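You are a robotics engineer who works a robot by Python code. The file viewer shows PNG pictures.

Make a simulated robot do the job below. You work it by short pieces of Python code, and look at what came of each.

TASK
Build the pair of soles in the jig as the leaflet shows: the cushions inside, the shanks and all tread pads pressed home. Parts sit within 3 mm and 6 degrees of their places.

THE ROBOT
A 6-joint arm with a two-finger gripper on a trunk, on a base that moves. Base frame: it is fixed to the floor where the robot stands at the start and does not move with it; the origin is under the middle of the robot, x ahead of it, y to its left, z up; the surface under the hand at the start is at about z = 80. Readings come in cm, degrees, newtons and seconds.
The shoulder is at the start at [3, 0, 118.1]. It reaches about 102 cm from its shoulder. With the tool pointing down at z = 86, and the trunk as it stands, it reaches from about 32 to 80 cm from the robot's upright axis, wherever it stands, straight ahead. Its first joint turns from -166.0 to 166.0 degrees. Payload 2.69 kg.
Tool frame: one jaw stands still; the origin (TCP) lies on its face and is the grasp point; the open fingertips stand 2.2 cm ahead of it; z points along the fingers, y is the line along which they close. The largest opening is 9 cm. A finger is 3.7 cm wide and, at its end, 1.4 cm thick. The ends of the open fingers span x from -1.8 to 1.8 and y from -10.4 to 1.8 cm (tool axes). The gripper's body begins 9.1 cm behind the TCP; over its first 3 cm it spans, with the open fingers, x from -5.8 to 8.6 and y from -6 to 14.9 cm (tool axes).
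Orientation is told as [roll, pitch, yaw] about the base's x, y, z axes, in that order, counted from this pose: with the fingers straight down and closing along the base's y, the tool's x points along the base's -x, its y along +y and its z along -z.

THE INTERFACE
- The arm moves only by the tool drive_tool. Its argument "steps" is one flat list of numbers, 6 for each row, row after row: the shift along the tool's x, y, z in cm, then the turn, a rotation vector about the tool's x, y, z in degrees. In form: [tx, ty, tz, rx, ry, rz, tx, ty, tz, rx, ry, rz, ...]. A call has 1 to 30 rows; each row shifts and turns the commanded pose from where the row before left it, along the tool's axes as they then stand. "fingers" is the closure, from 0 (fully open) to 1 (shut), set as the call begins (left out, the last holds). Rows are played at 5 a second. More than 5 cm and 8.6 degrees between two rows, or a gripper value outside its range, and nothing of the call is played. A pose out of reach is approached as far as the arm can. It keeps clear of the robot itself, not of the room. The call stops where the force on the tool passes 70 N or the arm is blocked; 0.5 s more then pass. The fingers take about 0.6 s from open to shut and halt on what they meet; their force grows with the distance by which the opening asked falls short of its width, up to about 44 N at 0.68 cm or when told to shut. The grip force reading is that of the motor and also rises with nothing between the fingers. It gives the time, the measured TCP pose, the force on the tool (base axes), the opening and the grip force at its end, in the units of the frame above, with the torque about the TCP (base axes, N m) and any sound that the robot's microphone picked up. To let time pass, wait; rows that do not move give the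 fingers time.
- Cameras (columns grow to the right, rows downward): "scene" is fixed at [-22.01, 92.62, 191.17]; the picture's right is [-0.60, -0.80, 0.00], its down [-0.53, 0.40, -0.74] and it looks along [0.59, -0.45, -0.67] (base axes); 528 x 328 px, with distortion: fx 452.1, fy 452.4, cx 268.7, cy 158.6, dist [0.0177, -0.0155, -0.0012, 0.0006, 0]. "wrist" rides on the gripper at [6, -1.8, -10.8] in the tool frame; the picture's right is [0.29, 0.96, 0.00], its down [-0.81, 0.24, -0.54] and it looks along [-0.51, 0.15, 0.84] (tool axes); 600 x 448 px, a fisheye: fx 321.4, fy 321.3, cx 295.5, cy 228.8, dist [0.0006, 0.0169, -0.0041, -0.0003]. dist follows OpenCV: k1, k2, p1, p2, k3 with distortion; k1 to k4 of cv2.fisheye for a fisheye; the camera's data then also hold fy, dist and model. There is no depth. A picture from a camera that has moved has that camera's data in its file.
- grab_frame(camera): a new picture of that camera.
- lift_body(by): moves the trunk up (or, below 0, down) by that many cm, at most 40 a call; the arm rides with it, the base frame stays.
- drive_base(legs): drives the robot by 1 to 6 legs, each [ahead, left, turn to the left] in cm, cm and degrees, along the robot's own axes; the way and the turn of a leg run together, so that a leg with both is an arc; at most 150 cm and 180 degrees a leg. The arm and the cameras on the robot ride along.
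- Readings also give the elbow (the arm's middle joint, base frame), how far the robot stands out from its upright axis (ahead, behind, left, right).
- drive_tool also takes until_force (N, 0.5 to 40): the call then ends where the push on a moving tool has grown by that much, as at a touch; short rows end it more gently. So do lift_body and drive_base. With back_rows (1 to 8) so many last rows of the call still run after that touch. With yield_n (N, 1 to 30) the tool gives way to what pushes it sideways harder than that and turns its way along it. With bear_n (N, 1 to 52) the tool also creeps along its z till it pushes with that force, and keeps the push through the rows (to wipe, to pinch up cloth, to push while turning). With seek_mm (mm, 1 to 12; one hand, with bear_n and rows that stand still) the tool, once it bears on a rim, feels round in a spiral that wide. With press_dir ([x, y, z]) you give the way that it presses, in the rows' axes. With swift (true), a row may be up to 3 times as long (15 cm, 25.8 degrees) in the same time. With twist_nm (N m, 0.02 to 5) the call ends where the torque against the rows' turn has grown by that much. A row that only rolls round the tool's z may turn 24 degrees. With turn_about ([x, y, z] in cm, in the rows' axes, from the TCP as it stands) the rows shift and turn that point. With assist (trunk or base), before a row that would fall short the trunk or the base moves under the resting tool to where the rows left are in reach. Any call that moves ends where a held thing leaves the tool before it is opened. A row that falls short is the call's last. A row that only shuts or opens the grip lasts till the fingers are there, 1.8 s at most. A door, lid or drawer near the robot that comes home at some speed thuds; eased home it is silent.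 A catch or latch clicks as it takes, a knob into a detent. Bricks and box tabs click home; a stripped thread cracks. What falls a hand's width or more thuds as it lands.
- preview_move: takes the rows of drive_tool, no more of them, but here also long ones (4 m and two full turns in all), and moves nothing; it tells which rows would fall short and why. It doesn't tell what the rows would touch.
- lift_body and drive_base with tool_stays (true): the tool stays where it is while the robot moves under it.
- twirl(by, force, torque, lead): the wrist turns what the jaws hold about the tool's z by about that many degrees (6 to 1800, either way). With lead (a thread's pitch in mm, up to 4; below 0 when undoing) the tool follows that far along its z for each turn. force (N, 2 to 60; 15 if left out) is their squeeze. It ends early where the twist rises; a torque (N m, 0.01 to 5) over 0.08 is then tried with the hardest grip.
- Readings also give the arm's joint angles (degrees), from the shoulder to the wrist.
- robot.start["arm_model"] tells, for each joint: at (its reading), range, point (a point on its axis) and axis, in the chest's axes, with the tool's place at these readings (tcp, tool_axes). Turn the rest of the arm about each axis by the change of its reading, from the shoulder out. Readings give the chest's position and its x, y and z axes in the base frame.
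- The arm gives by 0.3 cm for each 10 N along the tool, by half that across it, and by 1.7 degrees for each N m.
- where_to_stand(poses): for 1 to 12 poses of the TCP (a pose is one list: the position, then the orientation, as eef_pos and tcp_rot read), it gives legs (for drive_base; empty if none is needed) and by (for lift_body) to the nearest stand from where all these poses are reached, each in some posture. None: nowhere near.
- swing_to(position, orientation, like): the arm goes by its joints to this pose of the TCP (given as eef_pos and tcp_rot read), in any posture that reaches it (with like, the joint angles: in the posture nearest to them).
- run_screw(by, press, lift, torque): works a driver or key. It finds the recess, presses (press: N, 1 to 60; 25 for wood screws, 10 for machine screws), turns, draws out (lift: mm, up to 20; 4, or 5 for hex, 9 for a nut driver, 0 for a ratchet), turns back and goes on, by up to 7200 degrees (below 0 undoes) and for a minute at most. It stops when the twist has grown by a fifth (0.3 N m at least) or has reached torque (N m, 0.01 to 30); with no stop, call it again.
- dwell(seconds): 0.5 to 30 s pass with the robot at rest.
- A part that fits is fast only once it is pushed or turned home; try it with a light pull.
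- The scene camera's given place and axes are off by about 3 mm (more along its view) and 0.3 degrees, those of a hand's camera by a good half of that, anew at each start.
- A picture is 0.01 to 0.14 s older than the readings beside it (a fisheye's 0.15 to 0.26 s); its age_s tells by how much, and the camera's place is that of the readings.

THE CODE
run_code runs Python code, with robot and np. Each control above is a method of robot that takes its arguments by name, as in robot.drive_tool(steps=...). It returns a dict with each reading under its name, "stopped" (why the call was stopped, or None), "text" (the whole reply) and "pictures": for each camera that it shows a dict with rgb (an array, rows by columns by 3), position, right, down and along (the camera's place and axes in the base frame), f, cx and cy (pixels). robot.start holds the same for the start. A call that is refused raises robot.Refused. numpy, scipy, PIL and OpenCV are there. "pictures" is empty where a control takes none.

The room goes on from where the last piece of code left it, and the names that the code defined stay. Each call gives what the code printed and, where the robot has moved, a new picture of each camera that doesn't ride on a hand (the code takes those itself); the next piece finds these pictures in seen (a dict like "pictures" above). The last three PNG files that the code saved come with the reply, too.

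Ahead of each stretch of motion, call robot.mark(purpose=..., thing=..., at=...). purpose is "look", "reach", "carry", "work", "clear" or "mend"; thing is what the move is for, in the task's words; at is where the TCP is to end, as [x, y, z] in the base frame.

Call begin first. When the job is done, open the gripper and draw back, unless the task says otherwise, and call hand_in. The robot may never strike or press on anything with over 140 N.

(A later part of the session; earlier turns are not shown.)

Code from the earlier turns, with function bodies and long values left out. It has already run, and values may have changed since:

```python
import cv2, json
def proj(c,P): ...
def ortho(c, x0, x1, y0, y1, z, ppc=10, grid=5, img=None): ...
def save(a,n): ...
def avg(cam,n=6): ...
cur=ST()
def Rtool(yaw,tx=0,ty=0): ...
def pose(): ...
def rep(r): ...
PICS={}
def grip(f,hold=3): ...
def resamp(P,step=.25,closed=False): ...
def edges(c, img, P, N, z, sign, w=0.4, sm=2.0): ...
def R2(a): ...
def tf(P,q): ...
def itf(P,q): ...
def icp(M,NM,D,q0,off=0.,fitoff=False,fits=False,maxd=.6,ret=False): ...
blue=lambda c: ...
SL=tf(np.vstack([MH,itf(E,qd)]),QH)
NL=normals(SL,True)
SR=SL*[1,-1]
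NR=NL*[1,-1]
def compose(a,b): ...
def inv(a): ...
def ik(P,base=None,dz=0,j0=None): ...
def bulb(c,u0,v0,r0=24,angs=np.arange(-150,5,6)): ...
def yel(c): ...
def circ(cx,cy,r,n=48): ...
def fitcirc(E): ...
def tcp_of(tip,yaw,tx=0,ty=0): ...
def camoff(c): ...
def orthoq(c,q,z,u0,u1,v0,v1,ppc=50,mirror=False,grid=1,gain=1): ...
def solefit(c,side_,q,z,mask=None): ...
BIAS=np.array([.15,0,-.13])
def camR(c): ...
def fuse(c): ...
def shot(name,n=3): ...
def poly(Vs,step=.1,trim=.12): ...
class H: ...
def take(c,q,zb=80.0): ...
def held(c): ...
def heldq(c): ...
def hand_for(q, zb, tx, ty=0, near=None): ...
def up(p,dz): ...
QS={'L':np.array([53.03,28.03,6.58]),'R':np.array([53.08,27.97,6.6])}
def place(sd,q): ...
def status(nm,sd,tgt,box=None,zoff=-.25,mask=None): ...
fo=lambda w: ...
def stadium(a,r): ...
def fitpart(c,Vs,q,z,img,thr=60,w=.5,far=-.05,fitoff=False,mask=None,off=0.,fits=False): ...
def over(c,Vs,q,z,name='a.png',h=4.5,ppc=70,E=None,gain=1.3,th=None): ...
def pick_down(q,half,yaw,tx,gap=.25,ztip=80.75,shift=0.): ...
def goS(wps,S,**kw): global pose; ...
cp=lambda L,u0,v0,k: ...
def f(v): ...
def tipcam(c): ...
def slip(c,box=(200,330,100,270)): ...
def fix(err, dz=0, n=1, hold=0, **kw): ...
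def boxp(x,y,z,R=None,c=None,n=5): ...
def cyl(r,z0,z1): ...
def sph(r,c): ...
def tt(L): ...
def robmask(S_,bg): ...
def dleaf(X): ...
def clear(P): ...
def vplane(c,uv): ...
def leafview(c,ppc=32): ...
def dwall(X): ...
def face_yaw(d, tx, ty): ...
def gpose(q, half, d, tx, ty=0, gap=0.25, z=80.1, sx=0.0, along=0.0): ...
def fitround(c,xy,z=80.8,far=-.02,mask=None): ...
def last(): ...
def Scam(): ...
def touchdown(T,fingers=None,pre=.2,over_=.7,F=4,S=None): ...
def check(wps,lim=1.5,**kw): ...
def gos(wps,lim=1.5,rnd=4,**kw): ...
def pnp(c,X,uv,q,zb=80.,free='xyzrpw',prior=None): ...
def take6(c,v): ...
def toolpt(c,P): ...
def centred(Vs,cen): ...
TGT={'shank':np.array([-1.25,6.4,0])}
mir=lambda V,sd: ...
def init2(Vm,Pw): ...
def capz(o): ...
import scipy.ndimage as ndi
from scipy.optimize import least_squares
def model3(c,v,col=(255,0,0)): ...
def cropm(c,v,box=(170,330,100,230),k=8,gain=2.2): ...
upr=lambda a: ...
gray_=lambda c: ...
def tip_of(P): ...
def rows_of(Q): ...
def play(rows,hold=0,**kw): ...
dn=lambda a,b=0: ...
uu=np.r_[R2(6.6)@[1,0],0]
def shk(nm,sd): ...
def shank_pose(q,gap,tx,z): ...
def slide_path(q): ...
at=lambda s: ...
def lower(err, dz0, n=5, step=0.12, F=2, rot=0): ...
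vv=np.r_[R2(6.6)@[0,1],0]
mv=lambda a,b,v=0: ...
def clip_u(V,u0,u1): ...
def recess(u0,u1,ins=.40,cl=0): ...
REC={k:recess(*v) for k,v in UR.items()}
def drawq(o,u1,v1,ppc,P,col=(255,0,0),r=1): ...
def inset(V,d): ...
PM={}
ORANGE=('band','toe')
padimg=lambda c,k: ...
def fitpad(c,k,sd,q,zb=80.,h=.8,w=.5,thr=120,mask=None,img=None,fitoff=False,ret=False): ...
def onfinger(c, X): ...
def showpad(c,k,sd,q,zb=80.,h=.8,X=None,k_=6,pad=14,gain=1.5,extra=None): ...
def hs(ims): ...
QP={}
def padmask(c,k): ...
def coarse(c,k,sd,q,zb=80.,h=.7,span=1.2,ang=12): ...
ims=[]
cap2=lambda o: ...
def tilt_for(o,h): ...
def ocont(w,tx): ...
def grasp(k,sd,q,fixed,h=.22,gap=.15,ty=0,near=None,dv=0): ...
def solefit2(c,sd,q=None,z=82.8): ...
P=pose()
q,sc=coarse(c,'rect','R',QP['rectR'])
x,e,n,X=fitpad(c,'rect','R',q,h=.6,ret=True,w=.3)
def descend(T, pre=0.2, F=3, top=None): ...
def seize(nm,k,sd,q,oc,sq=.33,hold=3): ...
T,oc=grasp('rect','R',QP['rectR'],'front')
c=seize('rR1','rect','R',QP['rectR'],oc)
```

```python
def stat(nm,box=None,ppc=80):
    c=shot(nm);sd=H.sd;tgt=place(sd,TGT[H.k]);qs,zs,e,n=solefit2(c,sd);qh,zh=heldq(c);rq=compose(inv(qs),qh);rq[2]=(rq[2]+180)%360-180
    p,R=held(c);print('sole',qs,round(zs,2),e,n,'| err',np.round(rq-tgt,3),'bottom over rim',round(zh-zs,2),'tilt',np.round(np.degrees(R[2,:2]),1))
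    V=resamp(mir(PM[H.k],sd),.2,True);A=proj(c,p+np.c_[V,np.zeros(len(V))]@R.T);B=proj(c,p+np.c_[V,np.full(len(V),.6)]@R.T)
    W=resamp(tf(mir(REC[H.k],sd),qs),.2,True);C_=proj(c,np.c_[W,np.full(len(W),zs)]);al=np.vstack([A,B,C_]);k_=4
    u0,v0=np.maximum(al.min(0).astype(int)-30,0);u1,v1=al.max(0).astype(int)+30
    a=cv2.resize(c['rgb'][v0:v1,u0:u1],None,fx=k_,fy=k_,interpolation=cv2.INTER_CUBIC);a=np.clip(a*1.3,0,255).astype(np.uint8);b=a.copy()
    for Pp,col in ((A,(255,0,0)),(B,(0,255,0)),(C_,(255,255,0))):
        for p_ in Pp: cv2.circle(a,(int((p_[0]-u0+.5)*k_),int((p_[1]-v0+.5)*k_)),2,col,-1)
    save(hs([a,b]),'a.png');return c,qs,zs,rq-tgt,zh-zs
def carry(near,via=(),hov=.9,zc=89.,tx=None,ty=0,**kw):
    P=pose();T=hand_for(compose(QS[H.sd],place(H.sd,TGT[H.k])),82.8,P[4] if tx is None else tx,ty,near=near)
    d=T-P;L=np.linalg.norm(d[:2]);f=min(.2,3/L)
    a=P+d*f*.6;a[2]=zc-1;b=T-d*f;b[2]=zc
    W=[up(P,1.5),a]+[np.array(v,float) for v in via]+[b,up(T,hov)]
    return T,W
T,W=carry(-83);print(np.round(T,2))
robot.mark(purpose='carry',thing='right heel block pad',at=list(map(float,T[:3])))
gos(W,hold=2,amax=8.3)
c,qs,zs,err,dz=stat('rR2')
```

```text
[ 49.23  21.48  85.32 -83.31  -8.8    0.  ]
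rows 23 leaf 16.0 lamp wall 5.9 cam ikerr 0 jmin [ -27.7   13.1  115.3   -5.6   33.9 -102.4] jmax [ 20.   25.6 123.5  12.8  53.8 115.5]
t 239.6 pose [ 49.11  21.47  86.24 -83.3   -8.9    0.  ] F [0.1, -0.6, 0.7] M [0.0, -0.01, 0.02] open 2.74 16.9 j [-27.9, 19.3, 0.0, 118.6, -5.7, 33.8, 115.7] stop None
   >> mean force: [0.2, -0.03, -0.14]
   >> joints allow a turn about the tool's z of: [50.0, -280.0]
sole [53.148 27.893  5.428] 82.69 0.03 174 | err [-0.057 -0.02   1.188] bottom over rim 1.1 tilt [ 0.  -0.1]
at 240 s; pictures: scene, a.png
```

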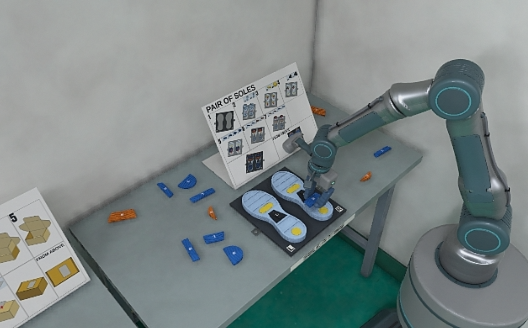

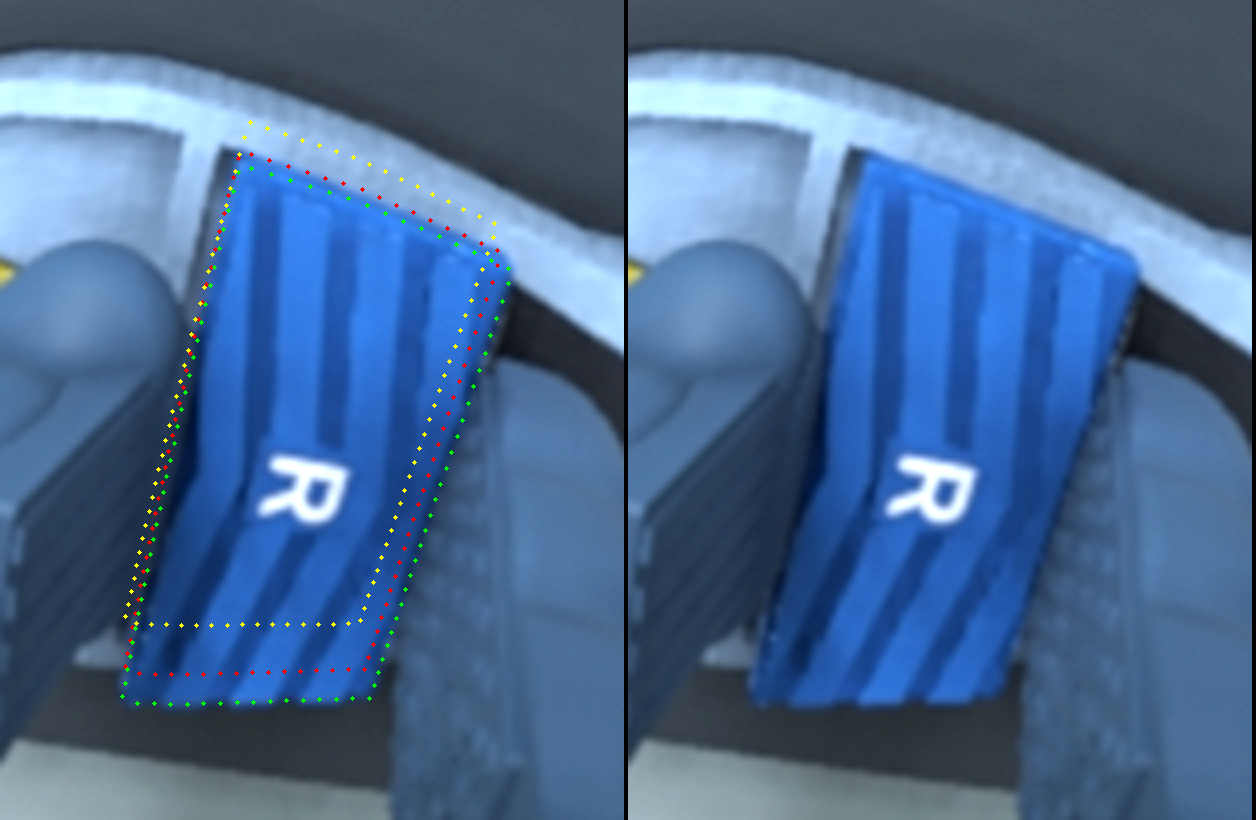

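```python
FILLED={'L':set(),'R':set()}
SHK=np.array([[-3.58,3.66],[1.12,5.13],[1.12,7.66],[-.85,8.26],[-3.58,8.56]])
def solefit2(c,sd,q=None,z=82.8,dbg=None):
    q=np.array(QS[sd] if q is None else q,float)-([.15,.1,0] if q is None else 0);cam=np.array(c['position'])
    B_=blue(c);pm=ndi.binary_dilation(padmask(c,'rect')|padmask(c,'toe'),iterations=4);pm[385:,:]=True
    F=[]
    for s_ in 'LR':
        wt=1. if s_==sd else .15;S,NS=(SL,NL) if s_=='L' else (SR,NR);F.append((S,NS,-1,100,wt,True))
        F.append((*poly(mir(SHK,s_),.12,.15),1,150,wt,False))
        if s_==sd:
            for k in REC:
                if k not in FILLED[s_]: F.append((*poly(mir(REC[k],s_),.2,.15),1,70,.6,False))
    v=np.r_[q,z]
    for ww in (.5,.3,.15,.12):
        Ps,Ns,Ds,Ws=[],[],[],[]
        for Mp,NM,sg,thr,wt,faronly in F:
            P=tf(Mp,v[:3]);N=NM@R2(v[2]).T;X=np.c_[P,np.full(len(P),v[3])];uv=np.nan_to_num(proj(c,X));i=np.clip(uv.round().astype(int),0,[599,447])
            ok=~pm[i[:,1],i[:,0]]&~onfinger(c,X)&(np.abs(uv-[300,224])<[290,216]).all(1)&(np.linalg.norm(uv-[296,229],axis=1)<330)
            if faronly: ok&=(N*(P-cam[:2])).sum(1)>-.3
            if not ok.any(): continue
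            E,s,t=edges(c,B_,P[ok],N[ok],v[3],sg,ww if thr>70 else min(ww,.25),sm=1.6);g=s>thr
            Ps.append(Mp[ok][g]);Ns.append(NM[ok][g]);Ds.append((E[g]-cam[:2])/(cam[2]-v[3]));Ws.append(np.full(g.sum(),wt))
        Ps,Ns,Ds,Ws=map(np.concatenate,(Ps,Ns,Ds,Ws));Ws=Ws/(1+(Ds**2).sum(1))
        res=lambda x:((itf(cam[:2]+Ds*(cam[2]-x[3]),x[:3])-Ps)*Ns).sum(1)
        for it in range(4):
            w=np.sqrt(Ws/(1+(res(v)/(ww/4))**2));v=least_squares(lambda x:np.r_[res(x)*w,(x[3]-82.8)*.3],v).x
    r_=res(v);good=np.abs(r_)<.06
    if dbg:
        a=cv2.resize(c['rgb'],None,fx=2,fy=2,interpolation=cv2.INTER_CUBIC);uv=proj(c,np.c_[cam[:2]+Ds*(cam[2]-v[3]),np.full(len(Ds),v[3])])
        for p,g in zip(uv,good): cv2.circle(a,(int(p[0]*2+1),int(p[1]*2+1)),1,(255,255,0) if g else (255,0,0),-1)
        save(a,dbg)
    return np.round(v[:3],3),float(v[3]),round(float(np.sqrt(np.mean(r_[good]**2))),3),(int(good.sum()),len(r_))
for nm,sd in [('sR9','R'),('sR8','R'),('sB11','L')]: print(nm,solefit2(PICS[nm],sd))
print(solefit2(c,'R',dbg='b.png'))
c,qs,zs,err,dz=stat('rR2')
```

```text
sR9 (array([52.846, 27.859,  6.765]), 82.77619455836265, 0.023, (595, 611))
sR8 (array([52.893, 27.905,  6.77 ]), 82.76507778945535, 0.024, (560, 598))
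sB11 (array([52.771, 27.83 ,  7.269]), 82.80085508782135, 0.02, (566, 643))
(array([52.814, 27.73 ,  6.818]), 82.79277056593935, 0.024, (459, 494))
sole [52.813 27.731  6.823] 82.79 0.026 (469, 495) | err [ 0.145  0.244 -0.207] bottom over rim 0.99 tilt [ 0.  -0.1]
at 240 s; pictures: b.png, a.png
```

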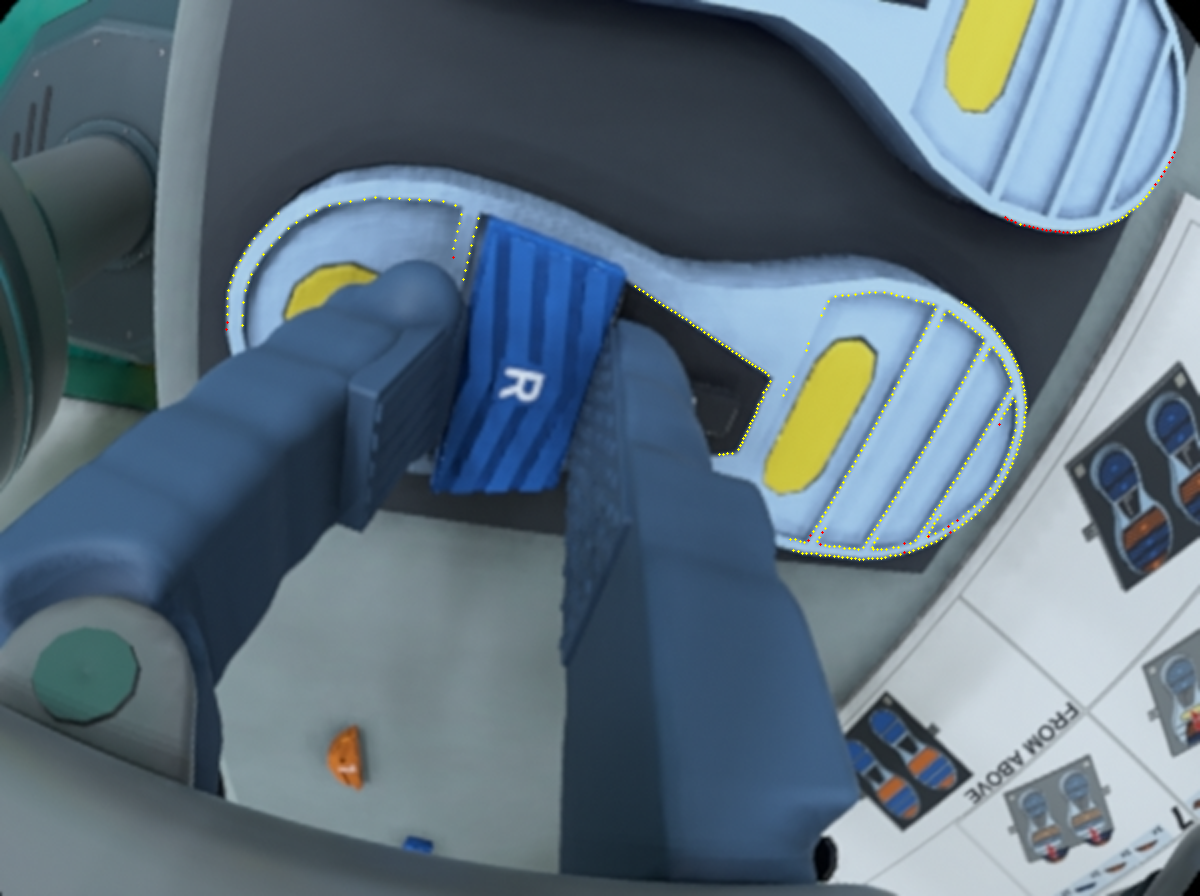

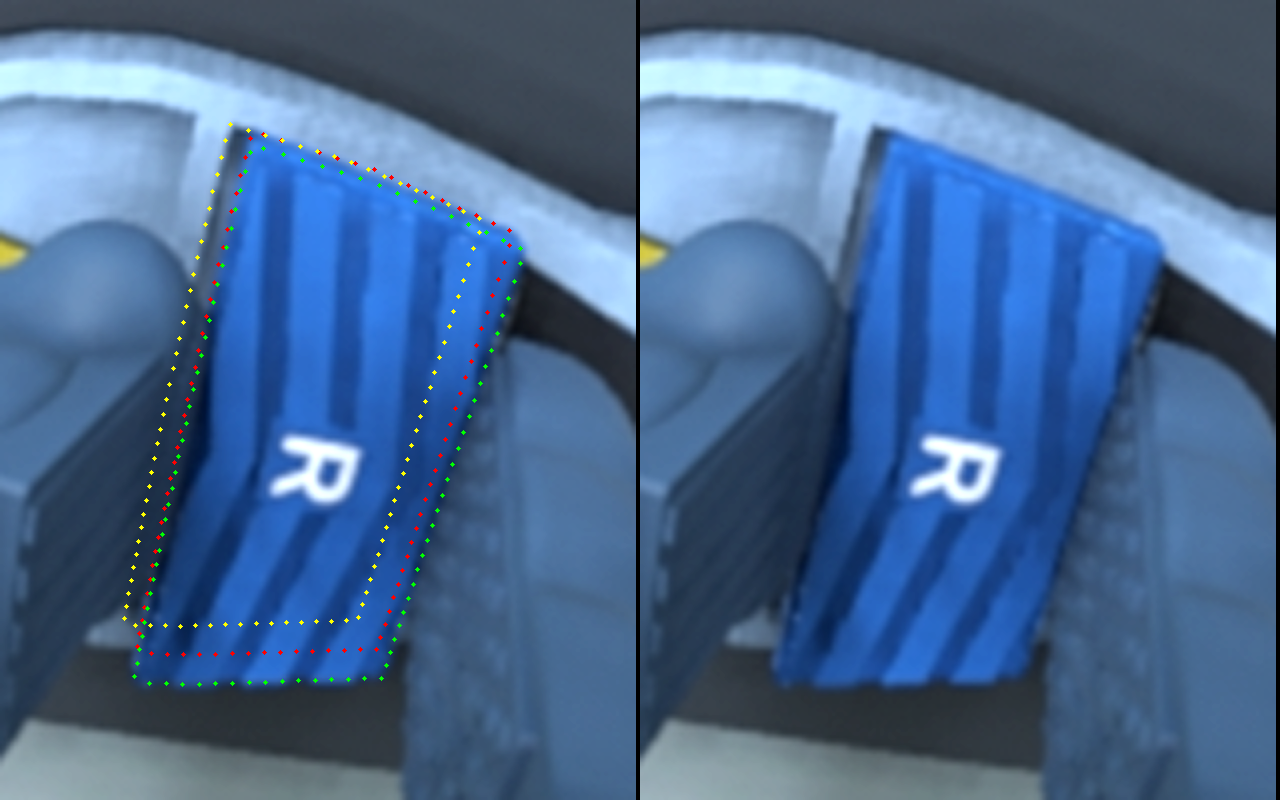

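```python
QS['R']=np.array([52.87,27.8,6.7]);QS['L']=np.array([52.9,27.85,6.8])
fix(np.array([err[0],err[1]-.08,err[2]]),dz=-.78,n=2,hold=2)
c,qs,zs,err,dz=stat('rR3')
```

```text
t 240.5 pose [ 48.96  21.35  85.6  -83.3   -8.9    0.  ] F [-0.1, -0.1, -0.8] M [0.01, -0.02, 0.01] open 2.74 17.6 j [-27.8, 19.9, 0.0, 119.3, -5.9, 32.6, 115.8] stop None
   >> mean force: [-0.14, -0.31, -0.27]
   >> joints allow a turn about the tool's z of: [50.0, -280.0]
sole [52.72  27.859  6.824] 82.83 0.025 (457, 488) | err [ 0.038  0.021 -0.215] bottom over rim 0.23 tilt [ 0.  -0.1]
at 241 s; pictures: scene, a.png
```

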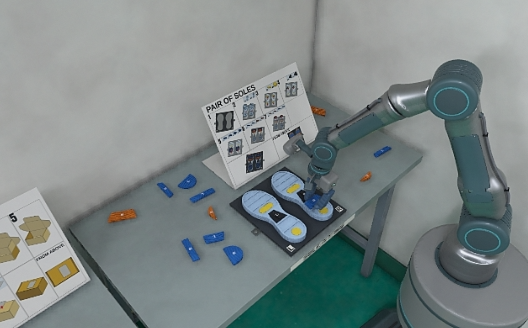

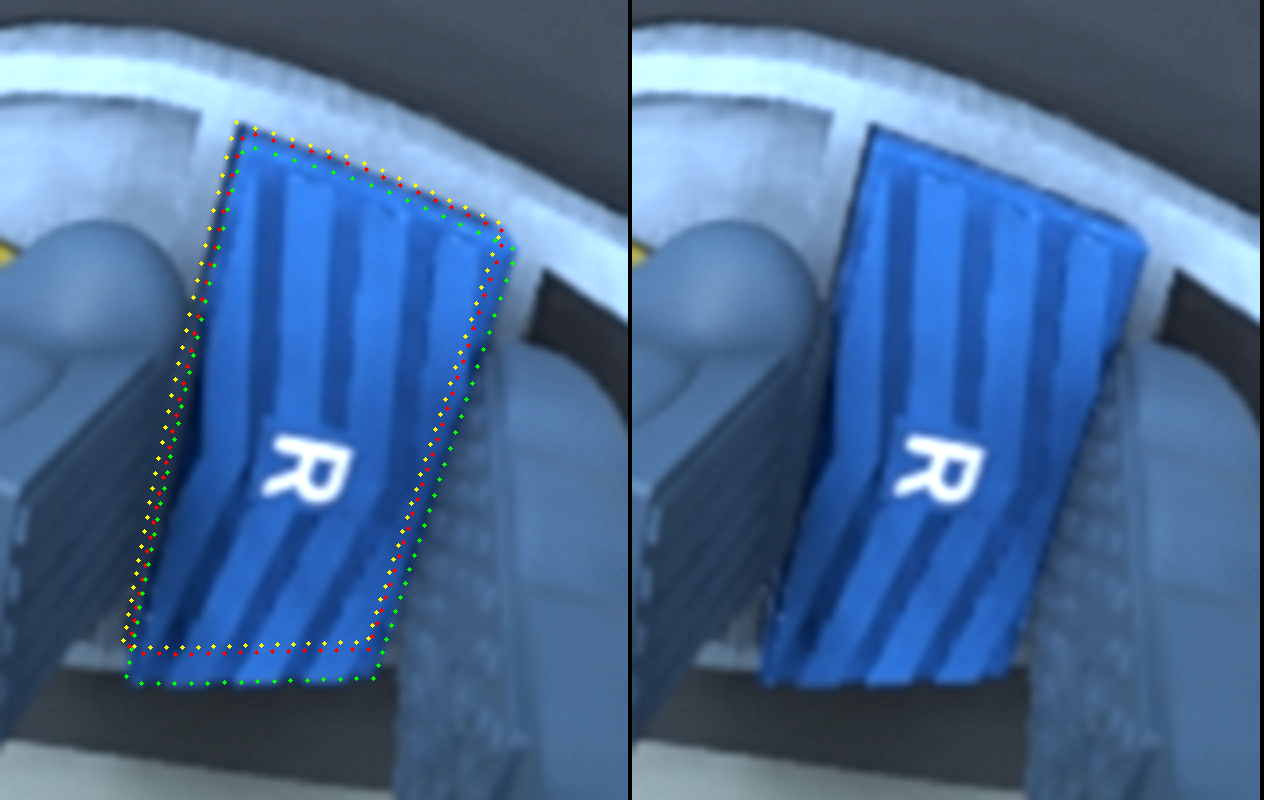

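```python
def sink(err,n=6,step=.12,F=4,pre=.05):
    Rt=Rtool(*pose()[3:]);d=-(R2(6.6)@np.array(err[:2]));dn=lambda a,d=(0,0):np.r_[Rt.T@np.r_[d,-a],0,0,0]
    r=play([dn(step,d)]+[dn(step)]*(n-1)+[dn(pre),np.zeros(6)],until_force=F,back_rows=2);return r
sink([.03,0],n=7)
c,qs,zs,err,dz=stat('rR4')
```

```text
t 242.2 pose [ 49.01  21.34  85.33 -83.3   -8.9    0.  ] F [1.0, 0.6, 0.3] M [0.02, -0.01, 0.02] open 2.74 17.5 j [-27.7, 20.0, 0.0, 119.5, -5.9, 32.1, 115.7] stop None
   >> joints allow a turn about the tool's z of: [50.0, -280.0]
   >> a touch in row 4; it went on from row 8
sole [52.766 27.779  6.846] 82.75 0.025 (461, 481) | err [-0.01  -0.019 -0.224] bottom over rim 0.03 tilt [-0.  0.]
at 242 s; pictures: scene, a.png
```

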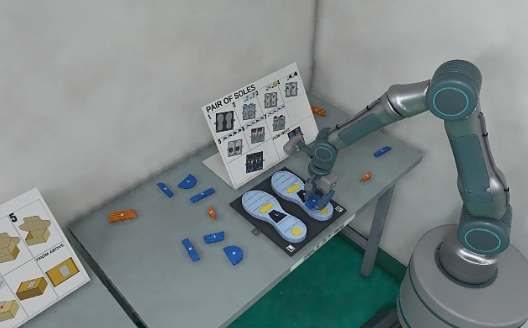

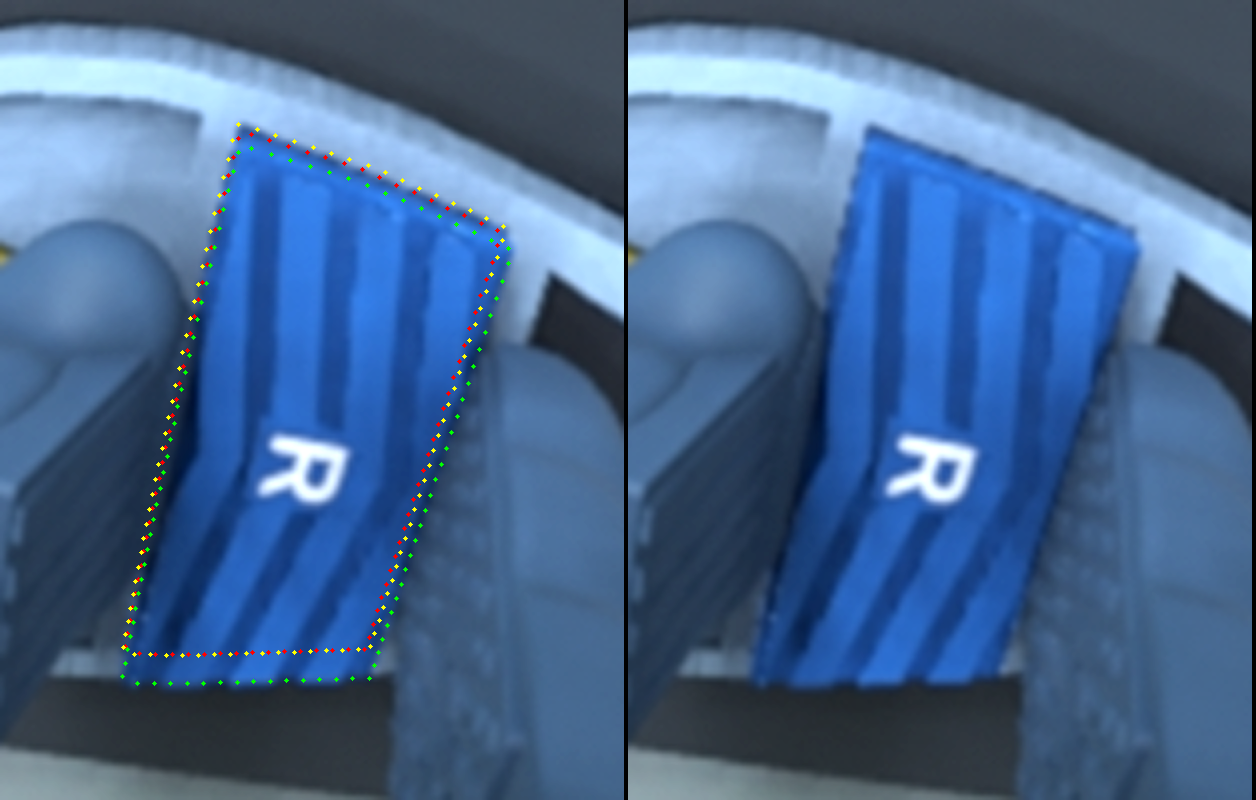

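```python
def seat(nm,k=None,sd=None):
    k=k or H.k;sd=sd or H.sd;c=shot(nm);qs,zs,e,n=solefit2(c,sd);tg=place(sd,TGT[k])
    q0=compose(qs,tg);x,e2,n2,X=fitpad(c,k,sd,q0,zb=zs,h=.33,ret=True,w=.3);rq=compose(inv(qs),x[:3]);rq[2]=(rq[2]+180)%360-180
    print('sole',qs,round(zs,2),e,n,'pad err (if seated)',np.round(rq-tg,2),e2,n2)
    t=tipcam(c);kk=toolpt(c,cap2(c['opening']));print('tip',itf([t[:2]],qs)[0],round(t[2]-zs,2),'cap',itf([kk[:2]],qs)[0],round(kk[2]-zs-.98,2))
    a=showpad(c,k,sd,q0,zb=zs,h=.33,pad=30,k_=4,gain=1.3);b=showpad(c,k,sd,q0,zb=zs,h=.33,pad=30,k_=4,gain=1.3)
    V=resamp(tf(mir(PM[k],sd),q0),.2,True);A=np.vstack([proj(c,np.c_[V,np.full(len(V),zs+h)]) for h in (0,.33)]);u0,v0=np.maximum(A.min(0).astype(int)-30,0);u1,v1=A.max(0).astype(int)+30
    b=np.clip(cv2.resize(c['rgb'][v0:v1,u0:u1],None,fx=4,fy=4,interpolation=cv2.INTER_CUBIC)*1.3,0,255).astype(np.uint8)
    save(hs([a,b]),'a.png');return c,qs,zs,rq-tg
robot.mark(purpose='clear',thing='right heel block pad',at=list(map(float,pose()[:3])))
grip(fo(3.25),3)
c,qs,zs,err=seat('rR5')
```

```text
t 243.4 pose [ 49.01  21.36  85.35 -83.1   -8.9   -0.  ] F [0.1, -1.2, 0.3] M [0.02, 0.03, -0.03] open 3.21 0.0 j [-27.7, 20.1, 0.0, 119.4, -5.9, 32.3, 115.6] stop None
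   >> mean force: [-0.49, -0.37, 1.28]
   >> joints allow a turn about the tool's z of: [50.0, -280.0]
sole [52.774 27.839  6.715] 82.77 0.025 (474, 493) pad err (if seated) [-0.02  0.01 -0.18] 0.023 99
tip [-4.09925349 -6.09494167] 0.25 cap [-8.54240668 -6.11237436] -0.05
at 243 s; pictures: scene, a.png
```

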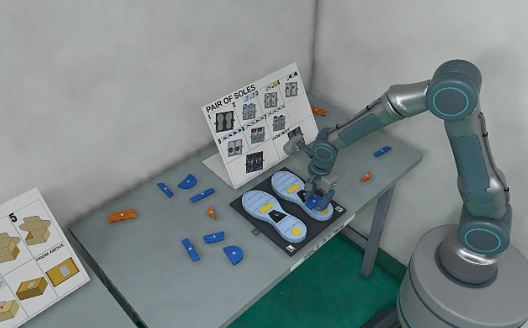

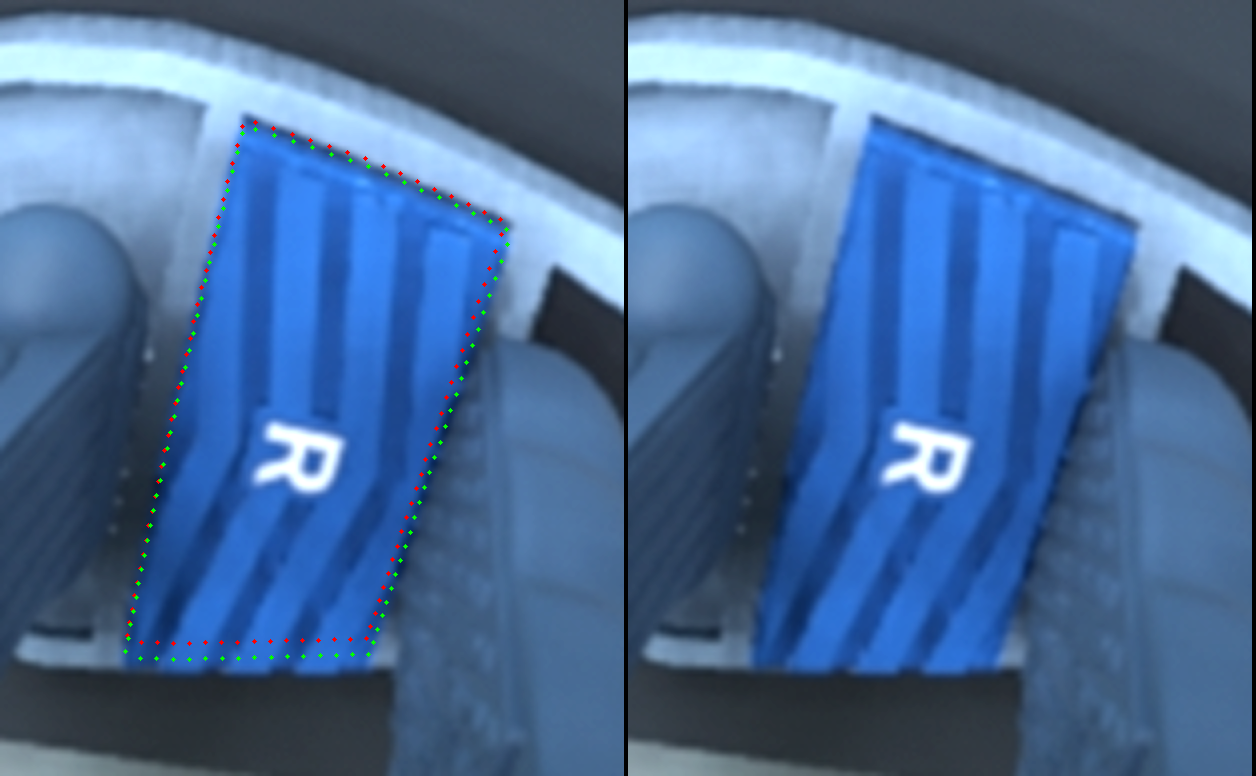

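```python
def press(du,dv=0,lift=.75,F=14,n=7,step=.2,after=0.):
    Rt=Rtool(*pose()[3:]);mv=lambda a,b,v=0:np.r_[Rt.T@(uu*a+vv*v+[0,0,b]),0,0,0]
    rows=[mv(0,lift*.6),mv(du*.2,lift*.4,dv*.2),mv(du*.5,0,dv*.5),mv(du*.3,-.1,dv*.3)]+[mv(0,-step)]*n
    return play(rows,until_force=F)
robot.mark(purpose='work',thing='right heel block pad',at=[47.4,21.2,85.6])
r=press(-1.6,-.05,lift=.8)
r=robot.dwell(seconds=.5);cur.r=r;rep(r)
c,qs,zs,err=seat('rR6')
```

```text
t 246.2 pose [ 47.55  21.14  85.62 -83.1   -8.9   -0.  ] F [0.2, 0.3, 2.4] M [0.02, -0.03, -0.02] open 3.21 0.1 j [-28.3, 18.2, 0.0, 121.8, -6.1, 31.7, 116.4] stop stopped in row 11: the force on the tool changed by as much as was asked; the commanded pose now lies on the row's line, as far along as the tool got
   >> joints allow a turn about the tool's z of: [50.0, -290.0]
   >> heard: snap
   >> stopped in row 11: the force on the tool changed by as much as was asked; the commanded pose now lies on the row's line, as far along as the tool got
t 246.7 pose [ 47.55  21.14  85.63 -83.1   -9.    -0.  ] F [1.1, 0.5, 3.2] M [0.02, -0.01, 0.04] open 3.21 0.1 j [-28.3, 18.2, 0.0, 121.9, -6.2, 31.7, 116.4] stop None
   >> mean force: [0.87, 0.36, 3.0]
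sole [52.758 27.922  6.614] 82.82 0.026 (539, 575) pad err (if seated) [-0.03  0.   -0.24] 0.014 150
tip [-5.63862823 -6.16317502] 0.51 cap [-10.08323679  -6.18626652] 0.2
at 247 s; pictures: scene, a.png
```

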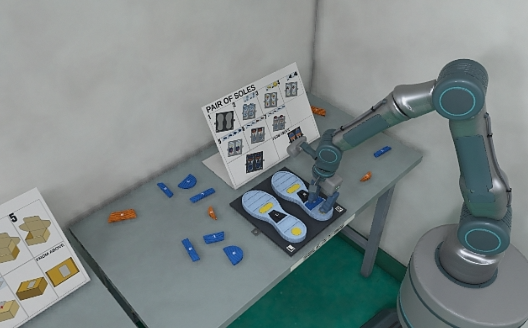

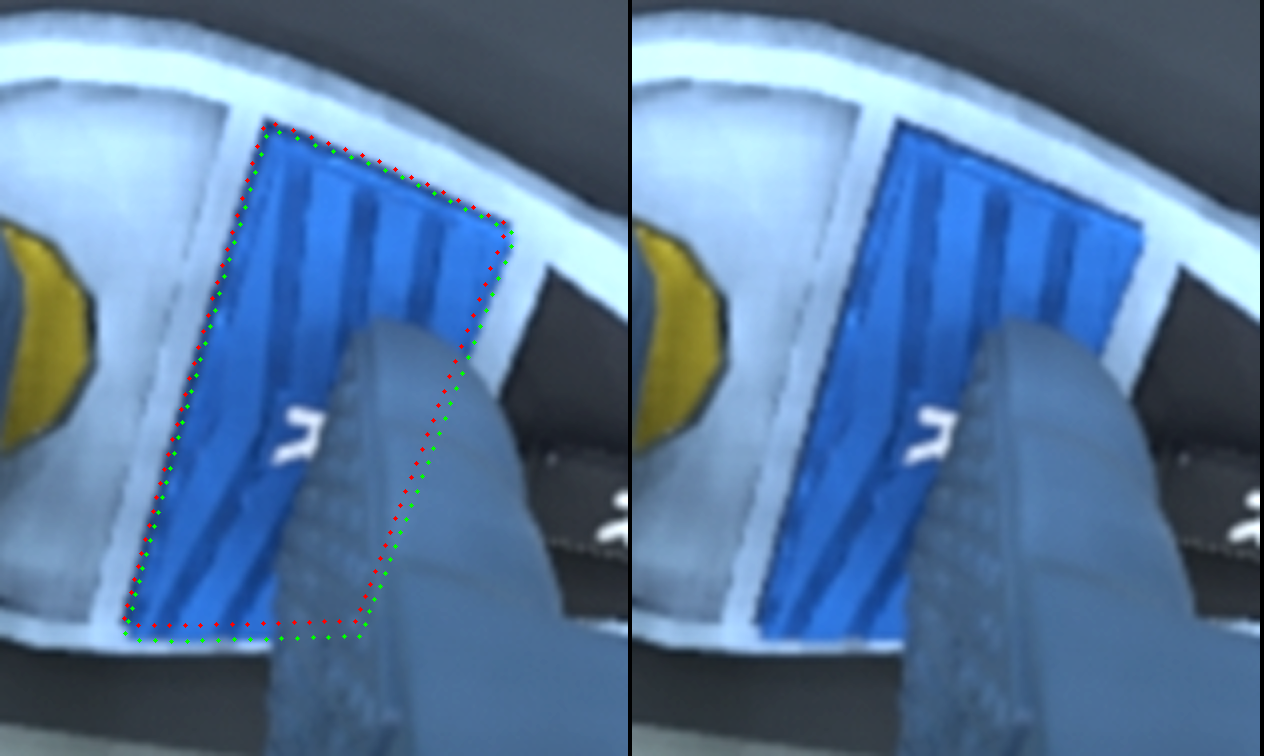

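```python
FILLED['R'].add('rect')
s=avg('scene',8);save(ortho(s,42,92,40,80,80.5,22,5),'a.png')
save(hs([ortho(PICS[k],42,92,40,80,80.6,20,5) for k in ('mR_pre','c1_pre')]),'b.png')
save(hs([ortho(PICS[k],42,92,40,80,80.6,20,5) for k in ('mL_done','mR_done')]),'c.png')
```

```text
at 247 s; pictures: a.png, b.png, c.png
```

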